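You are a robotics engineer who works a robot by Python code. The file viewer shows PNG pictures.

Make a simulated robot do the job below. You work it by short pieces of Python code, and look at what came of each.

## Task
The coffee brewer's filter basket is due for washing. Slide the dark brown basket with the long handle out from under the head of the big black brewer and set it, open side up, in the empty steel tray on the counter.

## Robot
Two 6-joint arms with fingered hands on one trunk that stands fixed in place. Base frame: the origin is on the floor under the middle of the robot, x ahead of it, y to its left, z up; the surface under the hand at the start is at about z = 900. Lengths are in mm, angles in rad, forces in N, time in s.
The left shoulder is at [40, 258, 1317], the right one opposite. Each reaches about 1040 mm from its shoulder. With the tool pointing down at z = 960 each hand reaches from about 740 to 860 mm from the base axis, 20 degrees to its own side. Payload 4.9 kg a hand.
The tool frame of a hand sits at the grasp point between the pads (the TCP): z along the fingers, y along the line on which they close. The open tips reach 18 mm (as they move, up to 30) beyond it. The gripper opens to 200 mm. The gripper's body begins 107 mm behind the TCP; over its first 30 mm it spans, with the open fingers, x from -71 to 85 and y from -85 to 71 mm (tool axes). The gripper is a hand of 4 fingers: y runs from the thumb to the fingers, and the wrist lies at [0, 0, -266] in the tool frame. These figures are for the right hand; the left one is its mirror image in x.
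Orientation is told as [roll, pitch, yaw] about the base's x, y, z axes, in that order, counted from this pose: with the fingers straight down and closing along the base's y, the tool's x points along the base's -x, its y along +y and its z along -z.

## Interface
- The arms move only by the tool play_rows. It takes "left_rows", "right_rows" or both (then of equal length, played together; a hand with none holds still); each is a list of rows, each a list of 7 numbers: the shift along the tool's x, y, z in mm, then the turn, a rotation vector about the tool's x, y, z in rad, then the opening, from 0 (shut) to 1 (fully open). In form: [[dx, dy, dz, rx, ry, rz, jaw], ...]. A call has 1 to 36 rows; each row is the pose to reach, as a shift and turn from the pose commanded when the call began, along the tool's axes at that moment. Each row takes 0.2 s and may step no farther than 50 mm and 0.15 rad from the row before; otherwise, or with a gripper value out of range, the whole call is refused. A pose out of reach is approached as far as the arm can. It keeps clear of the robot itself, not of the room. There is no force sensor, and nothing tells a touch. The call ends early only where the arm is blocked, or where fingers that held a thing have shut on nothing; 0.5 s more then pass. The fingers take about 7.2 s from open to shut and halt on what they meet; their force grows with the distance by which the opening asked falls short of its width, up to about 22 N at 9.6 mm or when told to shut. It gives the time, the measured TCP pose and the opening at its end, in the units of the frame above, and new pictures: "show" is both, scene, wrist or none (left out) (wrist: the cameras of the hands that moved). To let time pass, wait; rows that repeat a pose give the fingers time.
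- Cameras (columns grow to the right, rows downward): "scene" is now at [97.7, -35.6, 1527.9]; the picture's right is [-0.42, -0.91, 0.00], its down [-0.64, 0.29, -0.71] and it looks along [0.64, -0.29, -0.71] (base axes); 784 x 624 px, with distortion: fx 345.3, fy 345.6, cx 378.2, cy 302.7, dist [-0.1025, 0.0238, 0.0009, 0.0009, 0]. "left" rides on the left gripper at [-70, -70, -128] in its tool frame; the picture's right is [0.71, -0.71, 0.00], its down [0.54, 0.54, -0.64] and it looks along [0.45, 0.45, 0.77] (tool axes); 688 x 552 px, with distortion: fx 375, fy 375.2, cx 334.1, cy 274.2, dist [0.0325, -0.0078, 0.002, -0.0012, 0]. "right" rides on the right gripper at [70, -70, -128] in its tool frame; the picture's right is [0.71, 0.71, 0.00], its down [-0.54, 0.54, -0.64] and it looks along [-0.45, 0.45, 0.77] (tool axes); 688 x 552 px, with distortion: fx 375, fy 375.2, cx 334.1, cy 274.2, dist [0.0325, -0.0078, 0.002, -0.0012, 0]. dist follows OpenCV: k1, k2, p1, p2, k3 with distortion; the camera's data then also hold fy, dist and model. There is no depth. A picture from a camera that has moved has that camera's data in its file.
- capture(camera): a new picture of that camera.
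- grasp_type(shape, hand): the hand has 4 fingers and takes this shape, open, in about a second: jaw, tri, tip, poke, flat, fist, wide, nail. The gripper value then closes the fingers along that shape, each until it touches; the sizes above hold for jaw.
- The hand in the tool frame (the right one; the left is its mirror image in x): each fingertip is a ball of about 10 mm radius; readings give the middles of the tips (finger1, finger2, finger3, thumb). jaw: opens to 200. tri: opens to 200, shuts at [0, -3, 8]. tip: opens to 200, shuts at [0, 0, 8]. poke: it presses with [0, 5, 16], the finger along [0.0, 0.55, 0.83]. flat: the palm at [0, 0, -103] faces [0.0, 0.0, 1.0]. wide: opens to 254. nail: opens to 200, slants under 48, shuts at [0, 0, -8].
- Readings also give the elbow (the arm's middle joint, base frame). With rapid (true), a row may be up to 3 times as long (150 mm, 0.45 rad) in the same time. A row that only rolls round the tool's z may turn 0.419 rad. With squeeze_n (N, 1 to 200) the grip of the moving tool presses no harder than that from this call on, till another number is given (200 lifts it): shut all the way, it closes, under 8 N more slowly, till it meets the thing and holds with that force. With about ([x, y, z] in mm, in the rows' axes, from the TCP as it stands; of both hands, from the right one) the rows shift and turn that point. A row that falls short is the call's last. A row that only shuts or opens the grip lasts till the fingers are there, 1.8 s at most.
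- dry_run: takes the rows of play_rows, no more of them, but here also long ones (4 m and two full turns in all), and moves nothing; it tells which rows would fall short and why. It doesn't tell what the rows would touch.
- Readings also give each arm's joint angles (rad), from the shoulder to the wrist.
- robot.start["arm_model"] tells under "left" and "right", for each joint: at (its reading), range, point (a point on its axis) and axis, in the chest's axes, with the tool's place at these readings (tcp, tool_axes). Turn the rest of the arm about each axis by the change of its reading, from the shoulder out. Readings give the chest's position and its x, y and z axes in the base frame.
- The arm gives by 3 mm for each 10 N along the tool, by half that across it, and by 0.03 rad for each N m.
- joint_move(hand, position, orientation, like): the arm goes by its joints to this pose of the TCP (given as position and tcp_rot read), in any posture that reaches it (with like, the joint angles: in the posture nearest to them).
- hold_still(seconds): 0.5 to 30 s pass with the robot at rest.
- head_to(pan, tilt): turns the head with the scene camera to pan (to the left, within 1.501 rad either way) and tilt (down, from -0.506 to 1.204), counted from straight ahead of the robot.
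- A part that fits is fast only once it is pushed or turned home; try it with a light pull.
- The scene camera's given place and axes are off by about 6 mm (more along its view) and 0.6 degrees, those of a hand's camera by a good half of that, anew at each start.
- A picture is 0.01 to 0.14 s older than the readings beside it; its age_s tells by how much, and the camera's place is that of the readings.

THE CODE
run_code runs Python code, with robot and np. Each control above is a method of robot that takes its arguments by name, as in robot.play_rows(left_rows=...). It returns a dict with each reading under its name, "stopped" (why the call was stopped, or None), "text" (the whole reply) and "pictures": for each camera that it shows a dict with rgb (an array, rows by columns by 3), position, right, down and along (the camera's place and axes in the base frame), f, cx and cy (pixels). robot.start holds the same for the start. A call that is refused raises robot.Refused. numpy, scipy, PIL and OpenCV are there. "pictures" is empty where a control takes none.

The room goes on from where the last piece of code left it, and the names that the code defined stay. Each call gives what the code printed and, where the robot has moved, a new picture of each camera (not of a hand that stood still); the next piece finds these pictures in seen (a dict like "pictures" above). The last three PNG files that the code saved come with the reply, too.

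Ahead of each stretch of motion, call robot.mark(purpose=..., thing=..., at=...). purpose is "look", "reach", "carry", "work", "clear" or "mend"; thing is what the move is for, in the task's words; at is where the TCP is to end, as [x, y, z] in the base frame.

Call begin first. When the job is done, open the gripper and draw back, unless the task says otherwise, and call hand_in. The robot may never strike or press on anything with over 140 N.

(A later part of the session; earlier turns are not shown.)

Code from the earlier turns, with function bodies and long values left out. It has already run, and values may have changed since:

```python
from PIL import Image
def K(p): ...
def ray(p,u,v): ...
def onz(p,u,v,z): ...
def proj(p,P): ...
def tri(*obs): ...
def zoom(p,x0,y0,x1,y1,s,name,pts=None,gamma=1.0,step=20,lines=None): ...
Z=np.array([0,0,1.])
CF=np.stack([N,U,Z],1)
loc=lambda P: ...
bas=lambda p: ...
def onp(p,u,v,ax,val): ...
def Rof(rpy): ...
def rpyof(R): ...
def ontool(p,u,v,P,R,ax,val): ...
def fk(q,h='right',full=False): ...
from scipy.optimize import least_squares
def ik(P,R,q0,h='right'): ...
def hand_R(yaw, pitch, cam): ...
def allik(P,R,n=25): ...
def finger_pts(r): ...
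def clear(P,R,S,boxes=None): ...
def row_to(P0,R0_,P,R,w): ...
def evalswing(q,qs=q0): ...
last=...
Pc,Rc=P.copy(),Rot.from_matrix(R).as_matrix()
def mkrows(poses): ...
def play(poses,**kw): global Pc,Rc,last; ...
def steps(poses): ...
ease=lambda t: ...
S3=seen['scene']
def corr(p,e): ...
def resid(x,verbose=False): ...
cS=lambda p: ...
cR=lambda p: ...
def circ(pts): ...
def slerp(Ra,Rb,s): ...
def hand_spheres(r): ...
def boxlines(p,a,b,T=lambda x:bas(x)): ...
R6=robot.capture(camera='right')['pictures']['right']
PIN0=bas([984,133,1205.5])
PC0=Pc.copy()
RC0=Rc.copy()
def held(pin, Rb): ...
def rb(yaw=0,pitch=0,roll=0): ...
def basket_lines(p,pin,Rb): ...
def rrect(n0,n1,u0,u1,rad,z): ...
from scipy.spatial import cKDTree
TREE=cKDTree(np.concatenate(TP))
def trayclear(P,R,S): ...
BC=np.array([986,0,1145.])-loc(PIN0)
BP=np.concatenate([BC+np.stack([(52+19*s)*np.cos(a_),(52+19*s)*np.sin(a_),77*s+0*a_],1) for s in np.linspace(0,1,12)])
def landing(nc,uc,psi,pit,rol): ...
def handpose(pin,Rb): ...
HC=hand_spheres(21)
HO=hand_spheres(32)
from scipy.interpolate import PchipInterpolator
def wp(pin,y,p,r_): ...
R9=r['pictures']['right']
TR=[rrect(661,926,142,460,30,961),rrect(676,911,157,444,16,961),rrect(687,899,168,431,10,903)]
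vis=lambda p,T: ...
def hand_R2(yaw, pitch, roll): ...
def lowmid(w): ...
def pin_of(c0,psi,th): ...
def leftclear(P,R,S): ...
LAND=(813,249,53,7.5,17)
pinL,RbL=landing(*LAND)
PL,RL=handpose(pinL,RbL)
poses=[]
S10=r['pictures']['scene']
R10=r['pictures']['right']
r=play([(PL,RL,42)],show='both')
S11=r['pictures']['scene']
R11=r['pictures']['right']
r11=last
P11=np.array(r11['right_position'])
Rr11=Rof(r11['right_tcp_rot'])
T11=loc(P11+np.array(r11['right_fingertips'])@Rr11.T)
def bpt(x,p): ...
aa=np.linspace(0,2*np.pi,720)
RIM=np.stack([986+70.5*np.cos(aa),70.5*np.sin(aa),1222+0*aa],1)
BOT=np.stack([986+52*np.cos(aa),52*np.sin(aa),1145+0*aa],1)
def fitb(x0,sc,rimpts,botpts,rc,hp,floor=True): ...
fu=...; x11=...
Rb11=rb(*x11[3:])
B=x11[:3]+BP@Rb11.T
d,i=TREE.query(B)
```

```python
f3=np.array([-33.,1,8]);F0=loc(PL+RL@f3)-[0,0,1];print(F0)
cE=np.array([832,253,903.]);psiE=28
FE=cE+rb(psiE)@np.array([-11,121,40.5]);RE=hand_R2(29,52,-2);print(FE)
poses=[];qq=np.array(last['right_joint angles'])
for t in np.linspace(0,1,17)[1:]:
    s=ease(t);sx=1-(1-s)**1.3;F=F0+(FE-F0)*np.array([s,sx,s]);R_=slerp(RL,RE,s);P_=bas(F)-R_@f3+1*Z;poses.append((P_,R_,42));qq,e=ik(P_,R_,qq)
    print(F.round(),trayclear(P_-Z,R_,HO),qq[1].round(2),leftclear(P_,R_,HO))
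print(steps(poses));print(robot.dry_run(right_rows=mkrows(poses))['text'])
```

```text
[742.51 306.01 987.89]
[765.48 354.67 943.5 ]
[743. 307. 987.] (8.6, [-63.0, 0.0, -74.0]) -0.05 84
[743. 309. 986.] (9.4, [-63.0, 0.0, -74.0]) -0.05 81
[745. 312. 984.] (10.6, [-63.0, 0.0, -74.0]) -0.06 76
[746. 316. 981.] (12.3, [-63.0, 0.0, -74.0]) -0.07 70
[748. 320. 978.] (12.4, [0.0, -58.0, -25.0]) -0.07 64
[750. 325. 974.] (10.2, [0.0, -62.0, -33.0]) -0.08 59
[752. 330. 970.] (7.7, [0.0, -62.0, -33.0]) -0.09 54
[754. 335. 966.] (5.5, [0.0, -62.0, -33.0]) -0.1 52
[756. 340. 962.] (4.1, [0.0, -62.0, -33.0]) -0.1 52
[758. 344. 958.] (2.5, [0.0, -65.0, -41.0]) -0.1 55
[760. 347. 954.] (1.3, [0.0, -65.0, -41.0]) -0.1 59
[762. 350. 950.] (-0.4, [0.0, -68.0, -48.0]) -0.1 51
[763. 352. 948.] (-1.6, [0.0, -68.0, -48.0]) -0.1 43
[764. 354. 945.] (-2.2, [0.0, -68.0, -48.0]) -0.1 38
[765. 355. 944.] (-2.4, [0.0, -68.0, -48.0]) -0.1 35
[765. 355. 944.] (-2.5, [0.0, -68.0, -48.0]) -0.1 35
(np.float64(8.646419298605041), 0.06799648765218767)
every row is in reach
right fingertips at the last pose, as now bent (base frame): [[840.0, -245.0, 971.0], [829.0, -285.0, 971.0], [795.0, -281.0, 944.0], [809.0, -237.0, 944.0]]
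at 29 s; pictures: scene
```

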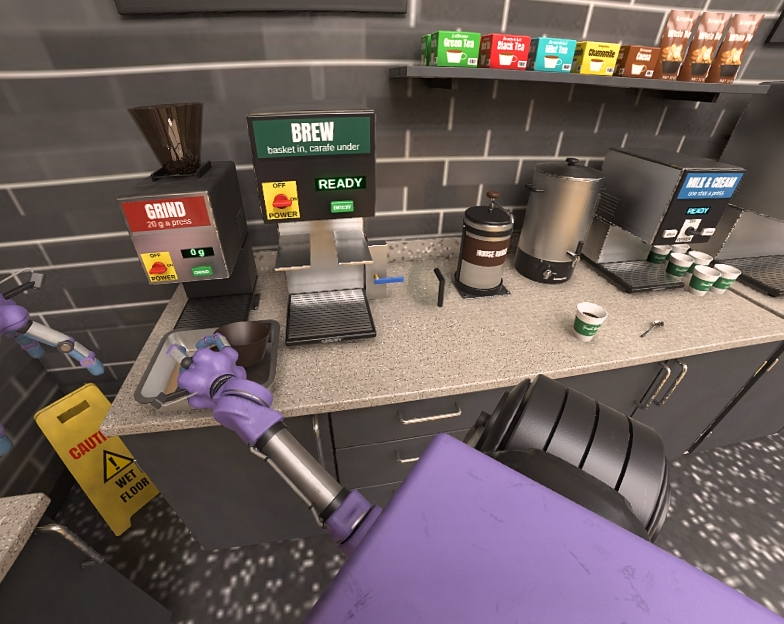

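```python
def letdown(cE,psiE,hy,pE,ro):
    FE=np.array(cE)+rb(psiE)@np.array([-11,121,41.5]);RE=hand_R2(hy,pE,ro);poses=[];qq=np.array(last['right_joint angles']);cl=[];j2=[];lc=[]
    for t in np.linspace(0,1,17)[1:]:
        s=ease(t);sx=1-(1-s)**1.3;F=F0+(FE-F0)*np.array([sx,sx,s]);R_=slerp(RL,RE,s);P_=bas(F)-R_@f3+1*Z;poses.append((P_,R_,42));qq,e=ik(P_,R_,qq)
        cl.append(trayclear(P_-Z,R_,HO)[0]);j2.append(qq[1]);lc.append(leftclear(P_,R_,HO))
    print((psiE,hy,pE,ro),FE.round(),'tray',min(cl),cl[-1],'j2',round(min(j2),2),'left',min(lc),robot.dry_run(right_rows=mkrows(poses))['text'].split('\n')[0][:120])
    return poses
for a in [([834,252,903],24,22,54,5),([834,252,903],25,20,52,5),([834,252,903],24,27,54,6),([834,252,903],26,25,56,8),([834,250,903],22,27,50,6)]: letdown(*a)
```

```text
(24, 22, 54, 5) [775. 358. 944.] tray 8.6 17.5 j2 -0.07 left 48 every row is in reach
(25, 20, 52, 5) [773. 357. 944.] tray 8.6 15.3 j2 -0.09 left 41 every row is in reach
(24, 27, 54, 6) [775. 358. 944.] tray 8.7 16.0 j2 -0.05 left 50 every row is in reach
(26, 25, 56, 8) [771. 356. 944.] tray 8.7 18.9 j2 -0.05 left 48 every row is in reach
(22, 27, 50, 6) [778. 358. 944.] tray 8.6 14.7 j2 -0.05 left 53 every row is in reach
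at 29 s; pictures: scene
```

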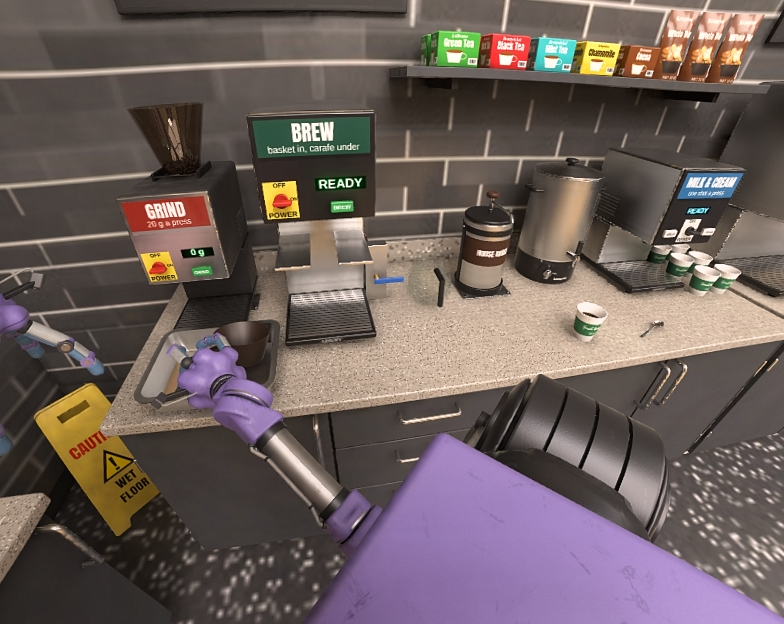

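```python
poses=letdown([834,251,903],23,22,51,4)
robot.mark(purpose='carry',thing='filter basket',at=poses[-1][0].round().tolist())
r=play(poses,show='both');S12=r['pictures']['scene'];R12=r['pictures']['right']
pinE=np.array([834,251,903])-rb(23)@BC
zoom(cR(R12),160,130,520,480,3,'z1.png',gamma=0.55,step=20,lines=basket_lines(cR(R12),pinE,rb(23)))
zoom(S12,110,270,310,440,6,'z2.png',gamma=0.6,step=10,lines=basket_lines(cS(S12),pinE,rb(23))+[proj(cS(S12),bas(TR[0]))])
```

```text
(23, 22, 51, 4) [777. 358. 944.] tray 8.6 15.1 j2 -0.09 left 42 every row is in reach
stopped None pos [778.74 383.24 967.2 ] cmd [779.78 383.7  967.58] rot err [-0.003, -0.003, -0.0]
w 42.0 [[31.7, 0.6, 7.5], [0.2, 29.9, 7.4], [-31.2, -0.7, 7.7], [0.3, -31.0, 8.2]] q [0.642, -0.079, 0.0, 1.353, 0.197, -1.599, 1.672] t 33.2
at 33 s; pictures: scene, right, z1.png, z2.png
```

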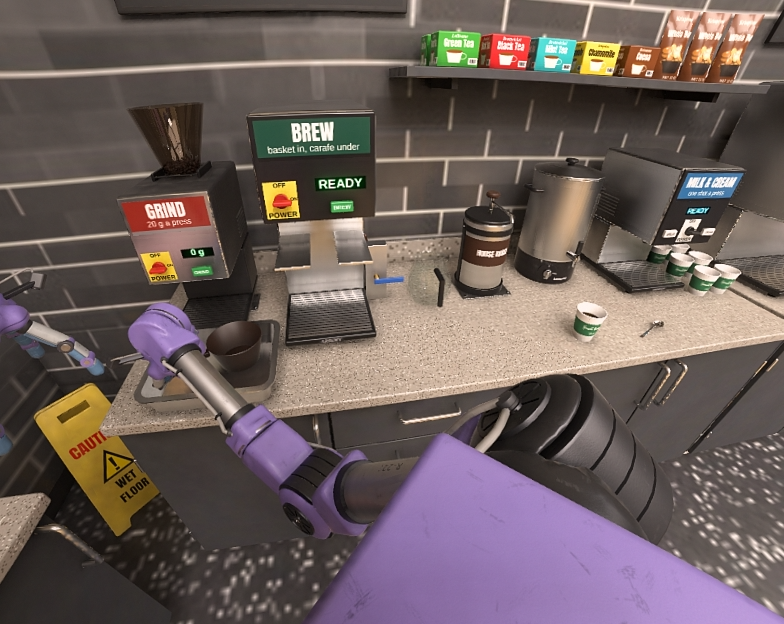

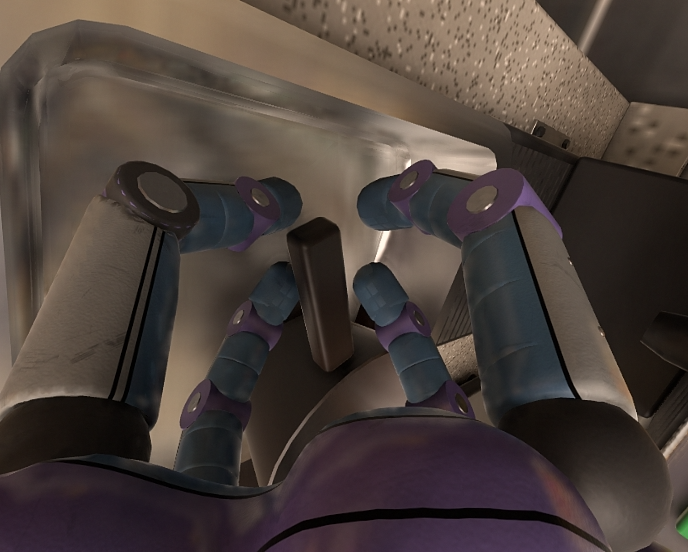

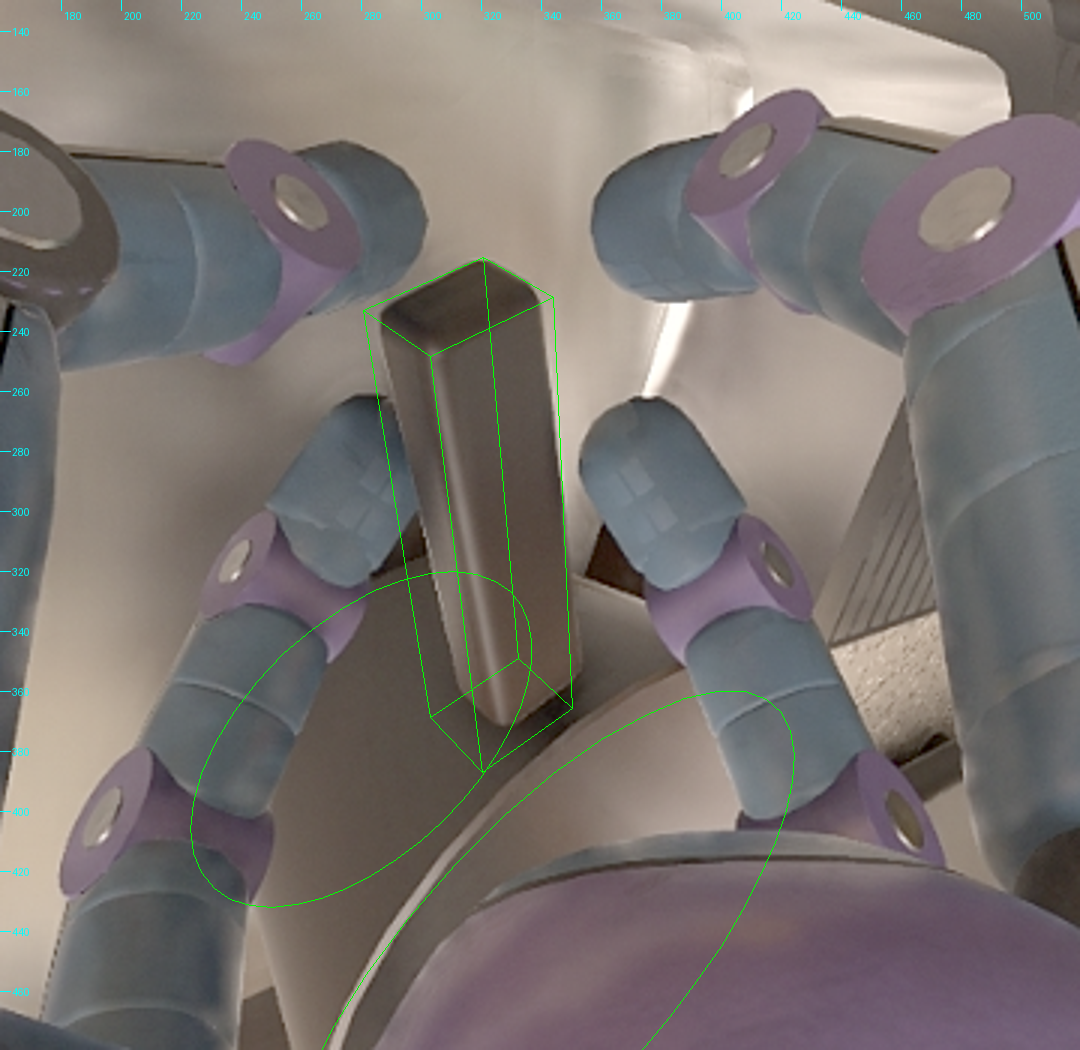

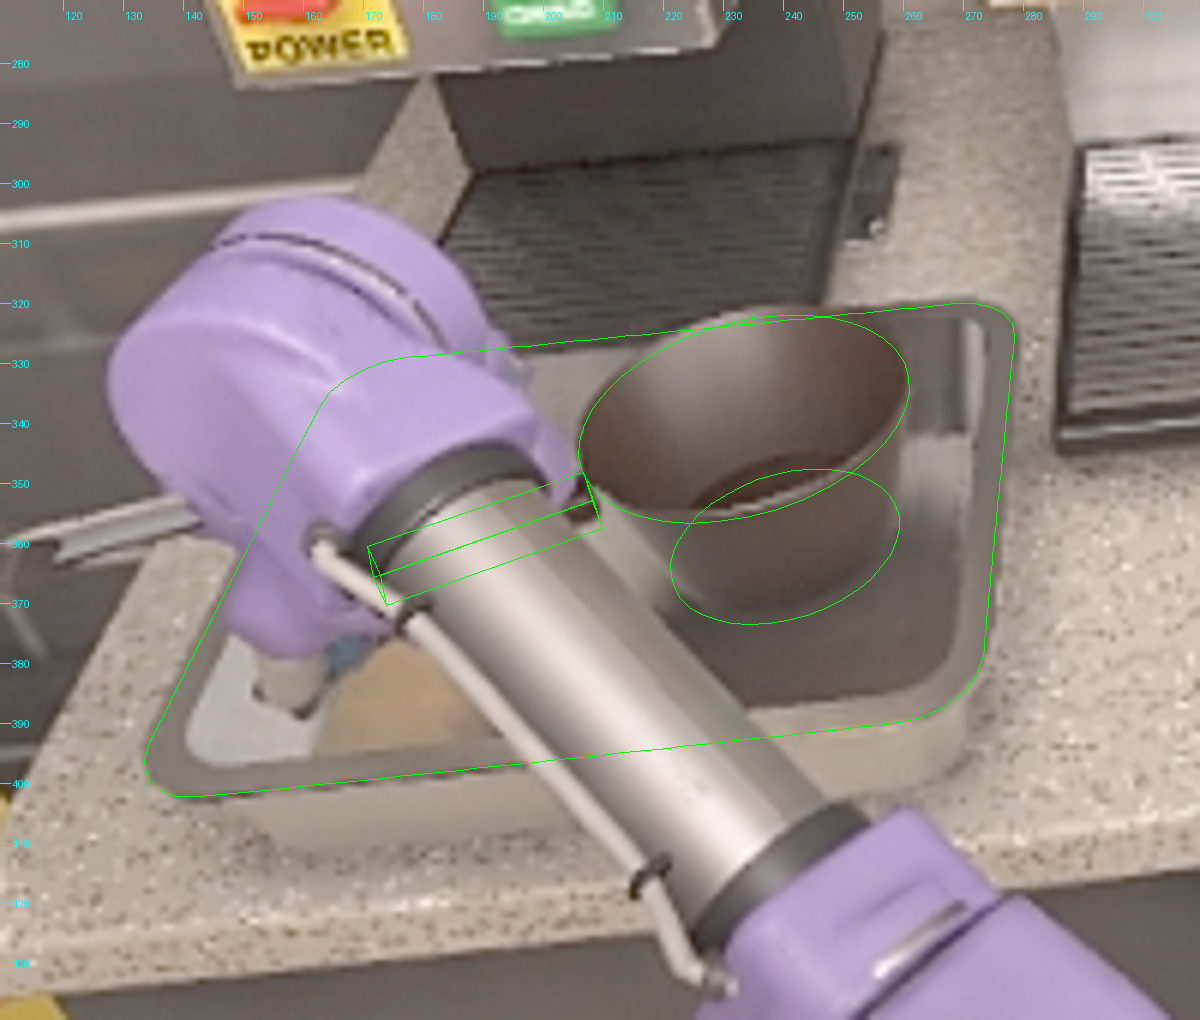

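```python
r12=last;P12=np.array(r12['right_position']);Rr12=Rof(r12['right_tcp_rot']);T12=loc(P12+np.array(r12['right_fingertips'])@Rr12.T)
x12,fu=fitb(np.r_[pinE,26,0,0],cS(S12),[(206,343),(211,331.5),(224,323.3),(240,320.5),(255,324.5),(261,332),(255,344.5),(240,352.8),(222,355.3),(210,351.5)],[(226,369.5),(237,371.5),(250,367.3)],
   cR(R12),[([975,157,1212.5],(303,246)),([975,157,1198.5],(286,235)),([994,157,1198.5],(320.5,216.3)),([994,157,1212.5],(339,228)),([975,71,1212.5],(327.5,371.5))])
print(x12,fu.round(1));Rb12=rb(*x12[3:]);print((T12-x12[:3])@Rb12+loc(PIN0));B=x12[:3]+BP@Rb12.T;print('wall gap',TREE.query(B)[0].min(),loc(bpt(x12,[986,0,1145])))
def basketclear(P,R,S):
    C=(loc(P+S[:,:3]@R.T)-x12[:3])@Rb12+loc(PIN0)
    d=np.linalg.norm(np.maximum(np.maximum(np.array([974,70,1197.5])-C,C-[995,158,1213.5]),0),axis=1)-S[:,3]
    d2=cKDTree(BP+loc(PIN0)).query(C)[0]-S[:,3];return round(float(d.min()),1),round(float(d2.min()))
a=Rc[:,2];dn=Rc@np.array([-1,-1,0])/2**.5
PA=Pc+3*dn;REND=hand_R2(38,42,0);PEND=bas([715,240,1120])
WP=np.array([PA,PA-45*a,bas([730,335,1050]),PEND]);spp=PchipInterpolator([0,.22,.5,1],WP)
poses=[(Pc+3*dn*k/4,Rc,42+5.5*k) for k in (1,2,3,4)]+[(PA,Rc,69)]
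for i,t in enumerate(np.linspace(0,1,17)[1:]):
    s=ease(t);poses.append((spp(s),slerp(Rc,REND,ease(np.clip((s-.1)/.9,0,1))),69+max(0,i-4)*5))
qq=np.array(last['right_joint angles'])
for P_,R_,w in poses:
    S_=hand_spheres(w/2+10);qq,e=ik(P_,R_,qq);c=clear(P_,R_,S_);print(loc(P_).round(),w,basketclear(P_,R_,S_),trayclear(P_,R_,S_)[0],leftclear(P_,R_,S_),qq[1].round(2),c['grinder'],c['shelf'])
print(steps(poses));print(robot.dry_run(right_rows=mkrows(poses))['text'])
```

```text
[783.49 372.94 960.83  25.82  -0.84  -0.52] [ 0.8  0.7  0.6  0.6  1.7  0.8  1.4  0.5  0.2  0.1  0.9  0.4  0.1  0.3  0.3 -0.5 -0.7 -0.   0.1  0.5 -0.1 -0.2  2.3 -2.3]
[[1008.25  164.   1221.91]
 [1004.08  121.39 1217.74]
 [ 970.06  125.23 1190.35]
 [ 973.98  168.62 1193.82]]
wall gap 1.9723505716477843 [844.23 253.98 901.57]
[779. 384. 967.] 47.5 (-0.5, 29) 14.0 42 -0.08 128 225
[779. 383. 967.] 53.0 (2.2, 27) 11.8 42 -0.08 128 225
[778. 383. 966.] 58.5 (4.8, 26) 9.6 42 -0.08 127 226
[778. 383. 966.] 64.0 (5.8, 25) 7.4 41 -0.08 126 226
[778. 383. 966.] 69 (7.3, 24) 6.1 41 -0.08 125 226
[776. 383. 967.] 69 (6.9, 25) 6.2 41 -0.08 125 226
[772. 381. 972.] 69 (7.4, 28) 7.9 41 -0.09 126 227
[766. 379. 980.] 69 (12.3, 32) 12.5 41 -0.1 129 227
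[759. 375. 990.] 69 (22.4, 37) 16.1 42 -0.11 132 226
[ 751.  369. 1003.] 69 (31.8, 43) 21.5 42 -0.11 136 220
[ 744.  360. 1018.] 74 (45.7, 45) 29.0 25 -0.11 137 211
[ 737.  348. 1034.] 79 (62.0, 48) 40.7 11 -0.1 137 201
[ 730.  335. 1050.] 84 (78.6, 54) 52.1 4 -0.08 139 192
[ 724.  321. 1064.] 89 (94.2, 63) 62.8 13 -0.06 142 183
[ 720.  306. 1078.] 94 (109.3, 72) 73.7 32 -0.02 144 174
[ 717.  290. 1090.] 99 (124.8, 81) 83.7 53 0.03 145 166
[ 716.  274. 1100.] 104 (139.7, 90) 92.1 71 0.09 145 157
[ 715.  261. 1109.] 109 (153.3, 98) 98.8 87 0.14 145 148
[ 715.  250. 1115.] 114 (164.4, 105) 103.4 98 0.19 145 140
[ 715.  243. 1119.] 119 (170.6, 109) 105.8 106 0.22 144 135
[ 715.  240. 1120.] 124 (172.8, 110) 105.8 109 0.23 142 132
(np.float64(21.584971771458143), 0.05000814769221201)
every row is in reach
right fingertips at the last pose, as now bent (base frame): [[702.0, -308.0, 1131.0], [697.0, -351.0, 1130.0], [668.0, -348.0, 1098.0], [673.0, -305.0, 1098.0]]
at 33 s; pictures: scene
```

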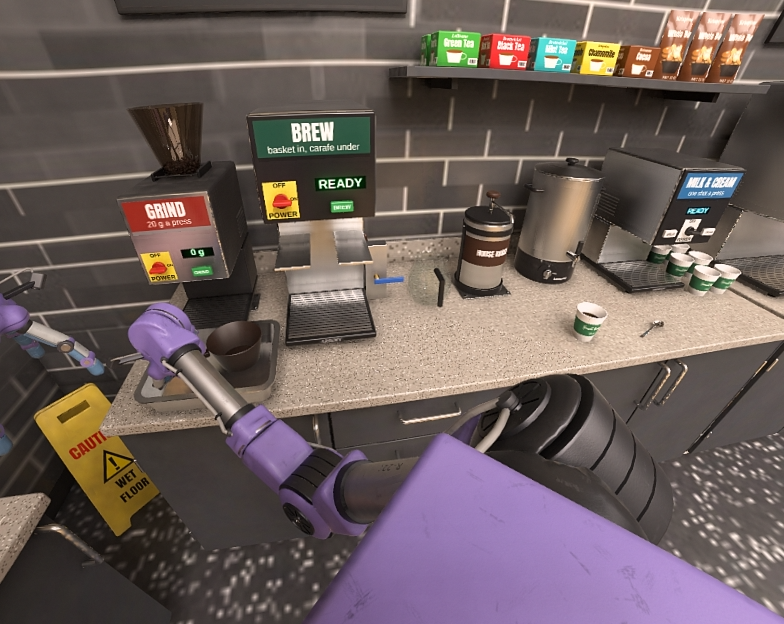

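```python
REND=hand_R2(44,44,0);PEND=bas([715,150,1100])
WP=np.array([PA,PA-32*a,bas([742,335,1018]),bas([722,250,1066]),PEND]);spp=PchipInterpolator([0,.14,.32,.64,1],WP)
poses=[(Pc+3*dn*k/4,Rc,42+5.5*k) for k in (1,2,3,4)]
for i,t in enumerate(np.linspace(0,1,21)[1:]):
    s=ease(t);poses.append((spp(s),slerp(Rc,REND,ease(np.clip((s-.04)/.6,0,1))),67+max(0,i-4)*5.4))
qq=np.array(last['right_joint angles'])
for P_,R_,w in poses:
    S_=hand_spheres(w/2+10);qq,e=ik(P_,R_,qq);c=clear(P_,R_,S_);print(loc(P_).round(),round(w),basketclear(P_,R_,S_),trayclear(P_,R_,S_)[0],leftclear(P_,R_,S_),qq,c['grinder'],c['shelf'])
print(steps(poses));print(robot.dry_run(right_rows=mkrows(poses))['text'])
```

```text
[779. 384. 967.] 48 (-0.5, 29) 14.0 42 [ 0.64 -0.08  0.    1.36  0.2  -1.6   1.67] 128 225
[779. 383. 967.] 53 (2.2, 27) 11.8 42 [ 0.64 -0.08  0.    1.36  0.2  -1.6   1.67] 128 225
[778. 383. 966.] 58 (4.8, 26) 9.6 42 [ 0.64 -0.08  0.    1.36  0.2  -1.6   1.67] 127 226
[778. 383. 966.] 64 (5.8, 25) 7.4 41 [ 0.64 -0.08  0.    1.36  0.2  -1.6   1.67] 126 226
[777. 383. 967.] 67 (6.5, 26) 6.8 41 [ 0.63 -0.08  0.    1.37  0.2  -1.61  1.67] 125 226
[774. 383. 971.] 67 (7.0, 28) 8.0 40 [ 0.63 -0.09  0.    1.38  0.2  -1.62  1.68] 126 227
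[769. 381. 977.] 67 (9.8, 31) 11.7 40 [ 0.63 -0.09  0.    1.4   0.21 -1.65  1.68] 127 227
[764. 378. 984.] 67 (15.9, 35) 14.9 43 [ 0.62 -0.1   0.    1.44  0.22 -1.67  1.67] 129 226
[758. 372. 993.] 67 (23.1, 38) 17.7 50 [ 0.59 -0.09  0.    1.5   0.25 -1.7   1.65] 132 223
[ 751.  360. 1002.] 72 (33.7, 37) 18.7 36 [ 0.56 -0.08  0.    1.57  0.29 -1.73  1.61] 133 213
[ 745.  344. 1012.] 78 (46.2, 31) 21.3 28 [ 0.52 -0.05  0.    1.66  0.36 -1.76  1.56] 133 199
[ 739.  327. 1023.] 83 (59.2, 28) 27.3 32 [ 0.48 -0.01  0.    1.74  0.45 -1.79  1.51] 132 185
[ 734.  309. 1035.] 89 (74.1, 31) 34.6 46 [ 0.44  0.05  0.    1.82  0.56 -1.81  1.47] 132 171
[ 729.  288. 1047.] 94 (92.8, 39) 42.6 68 [ 0.41  0.13  0.    1.9   0.67 -1.84  1.46] 133 157
[ 725.  268. 1058.] 99 (113.5, 50) 51.0 92 [ 0.38  0.21  0.    1.96  0.78 -1.87  1.47] 134 145
[ 722.  248. 1067.] 105 (134.4, 63) 58.7 113 [ 0.36  0.3   0.    2.02  0.87 -1.89  1.52] 137 134
[ 719.  229. 1075.] 110 (150.4, 77) 65.2 133 [ 0.33  0.38  0.    2.06  0.94 -1.9   1.57] 141 124
[ 717.  211. 1082.] 116 (162.1, 90) 70.7 151 [ 0.31  0.47  0.    2.1   1.01 -1.89  1.63] 147 115
[ 716.  194. 1088.] 121 (172.6, 104) 75.2 162 [ 0.28  0.57  0.    2.13  1.08 -1.87  1.68] 151 106
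[ 715.  179. 1092.] 126 (181.9, 116) 78.5 173 [ 0.25  0.67  0.    2.16  1.13 -1.82  1.72] 157 99
[ 715.  167. 1096.] 132 (189.8, 127) 80.7 181 [ 0.23  0.77  0.    2.18  1.17 -1.77  1.75] 161 94
[ 715.  158. 1098.] 137 (195.7, 135) 81.9 187 [ 0.2   0.85  0.    2.19  1.2  -1.71  1.77] 165 90
[ 715.  152. 1100.] 143 (199.6, 140) 82.2 190 [ 0.18  0.91  0.    2.2   1.21 -1.67  1.79] 167 88
[ 715.  150. 1100.] 148 (201.1, 143) 81.7 190 [ 0.17  0.94  0.    2.2   1.22 -1.65  1.79] 166 86
(np.float64(23.924968683318934), 0.0717797905032602)
every row is in reach
right fingertips at the last pose, as now bent (base frame): [[637.0, -370.0, 1110.0], [637.0, -413.0, 1110.0], [606.0, -413.0, 1078.0], [607.0, -370.0, 1079.0]]
at 33 s; pictures: scene
```

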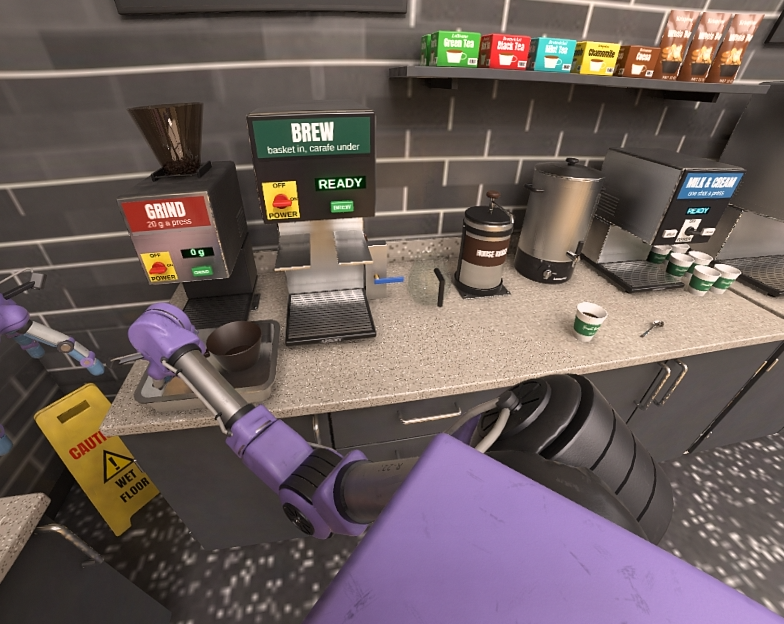

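```python
robot.mark(purpose='clear',thing='filter basket',at=PEND.round().tolist())
r=play(poses,show='both');S13=r['pictures']['scene'];R13=r['pictures']['right']
zoom(S13,110,270,310,440,6,'z1.png',gamma=0.6,step=10,lines=basket_lines(cS(S13),x12[:3],Rb12)+[proj(cS(S13),bas(TR[0]))])
zoom(cR(R13),0,0,688,552,1.6,'z2.png',gamma=0.6,step=50,lines=basket_lines(cR(R13),x12[:3],Rb12))
Image.fromarray(np.concatenate([p['rgb'][90:350,110:680] for p in (S3,S13)],0)).resize((1140,1040),Image.BICUBIC).save('z3.png')
```

```text
stopped None pos [ 715.    149.88 1100.5 ] cmd [ 715.  150. 1100.] rot err [-0.001, 0.002, -0.005]
w 145.4 [[84.3, 0.4, 9.3], [0.2, 83.3, 9.2], [-83.9, -0.6, 7.9], [0.0, -83.1, 8.1]] q [0.18, 0.927, 0.0, 2.197, 1.216, -1.662, 1.792] t 39.2
at 39 s; pictures: scene, right, z1.png, z2.png, z3.png
```

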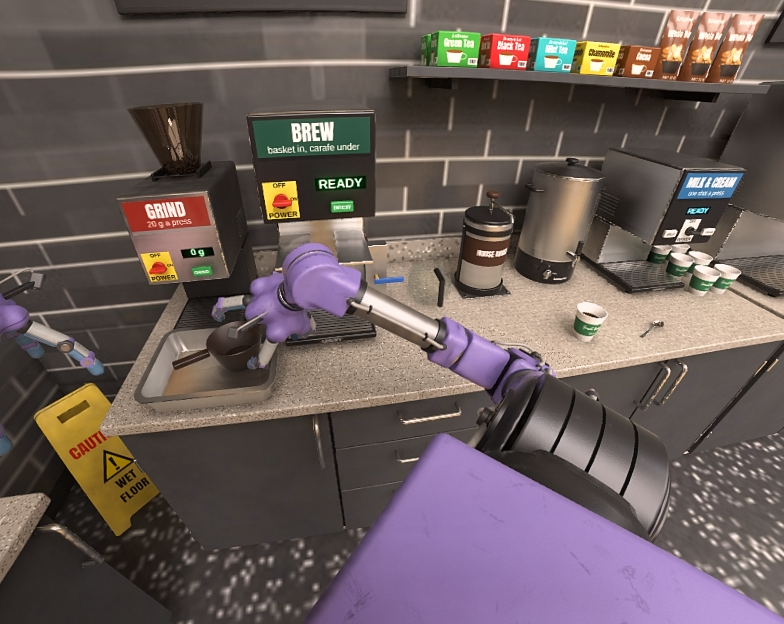

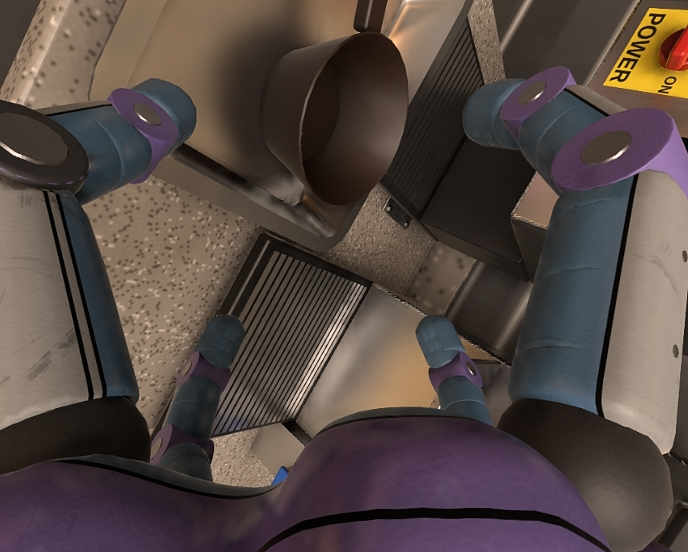

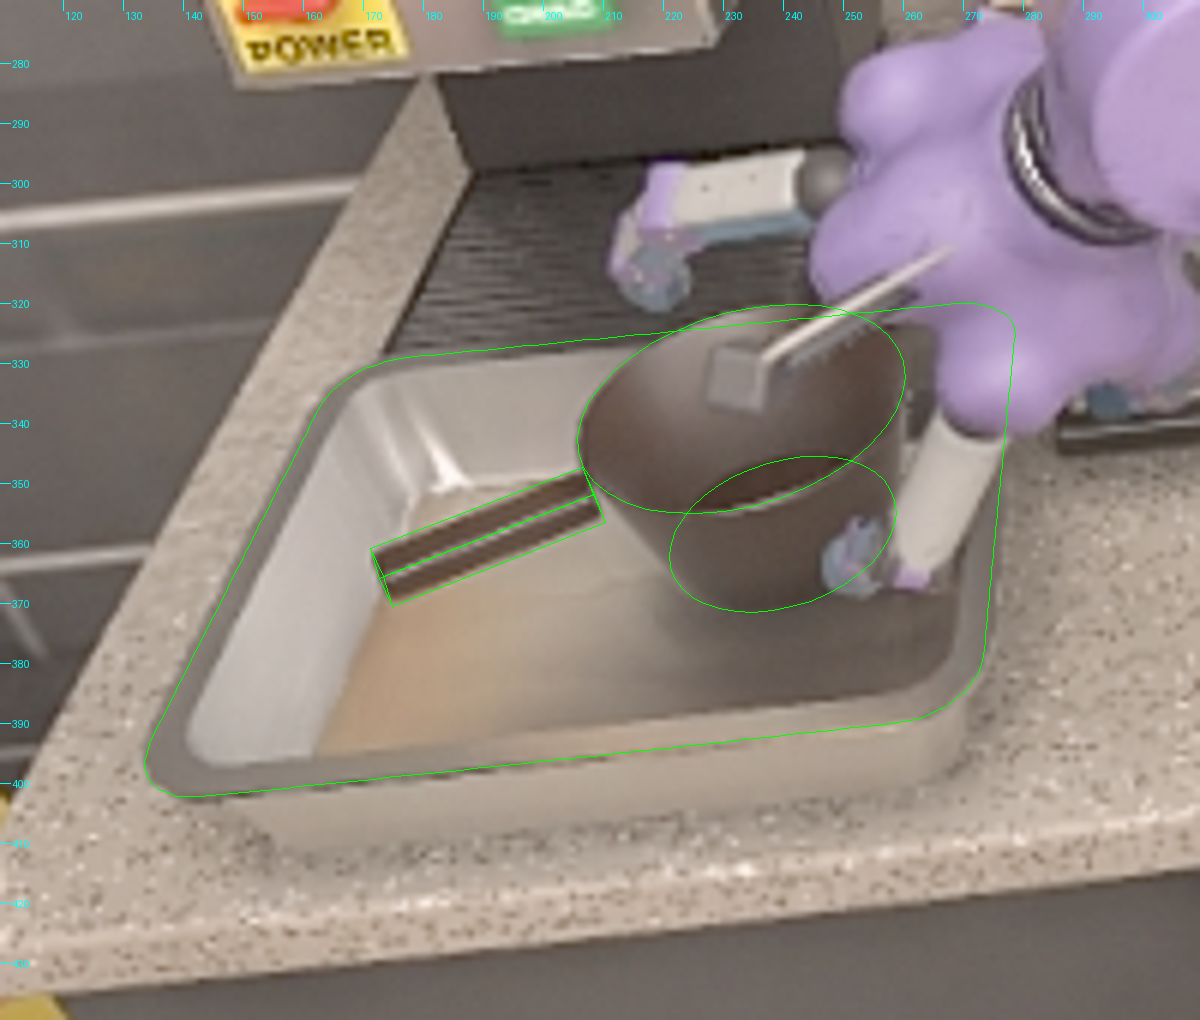

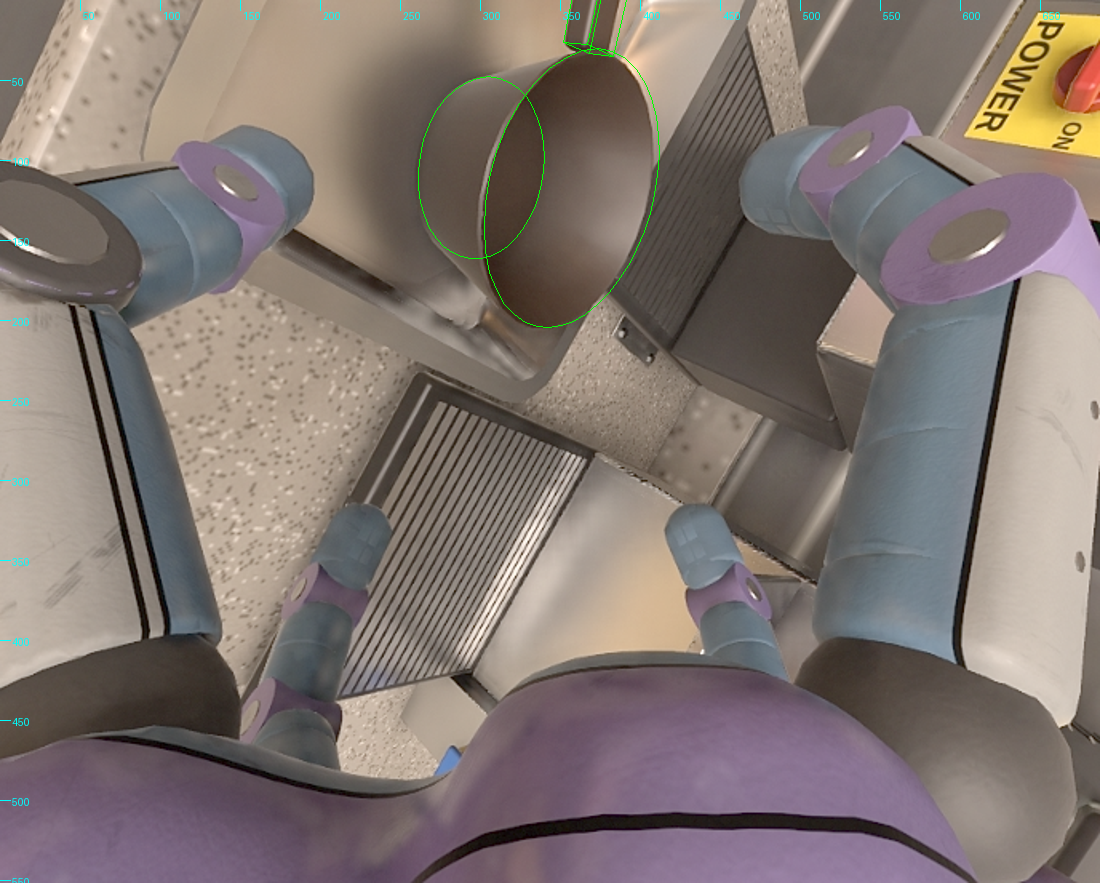

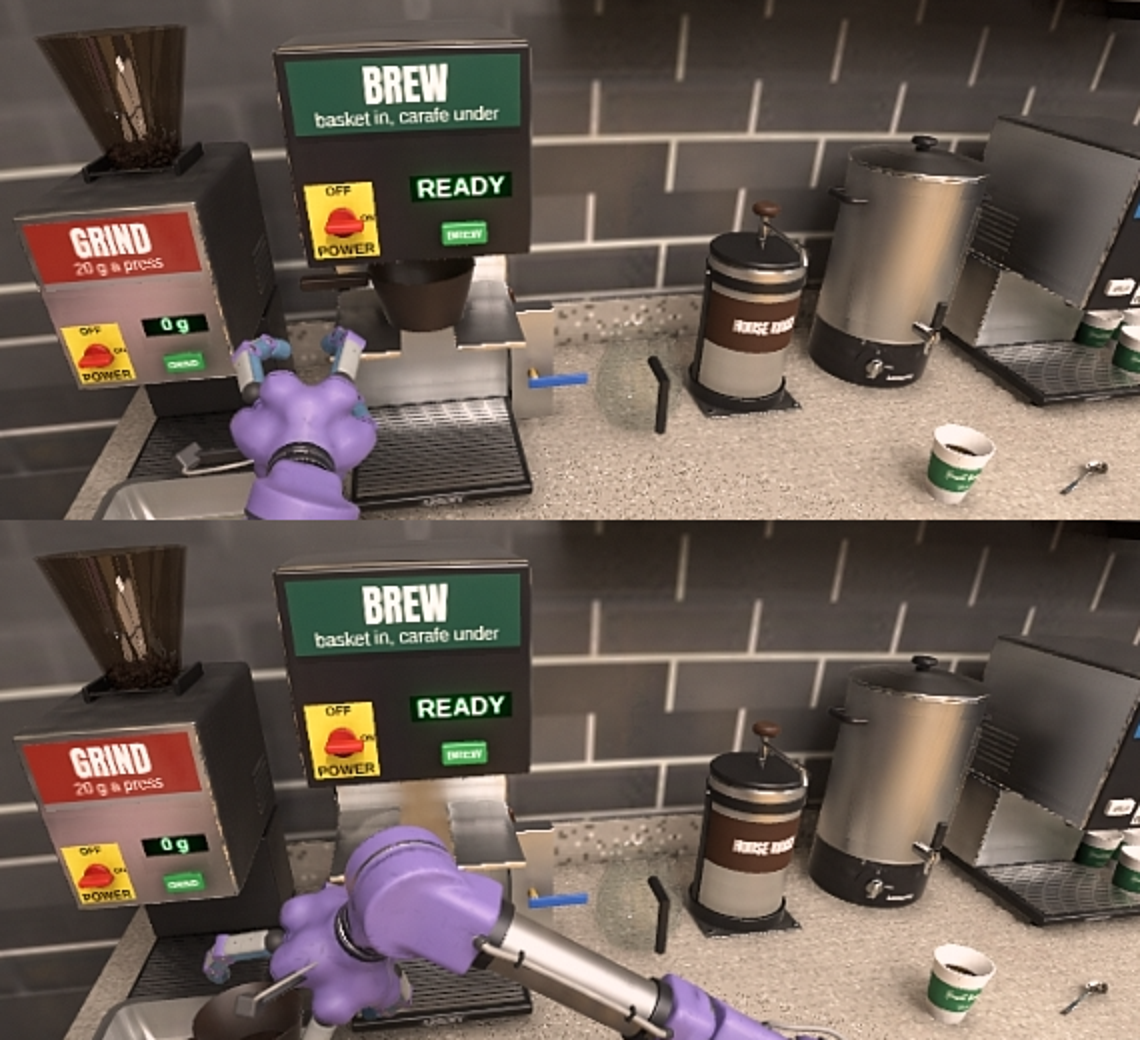

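Request:
hand_in()

```text
Handed in.
```

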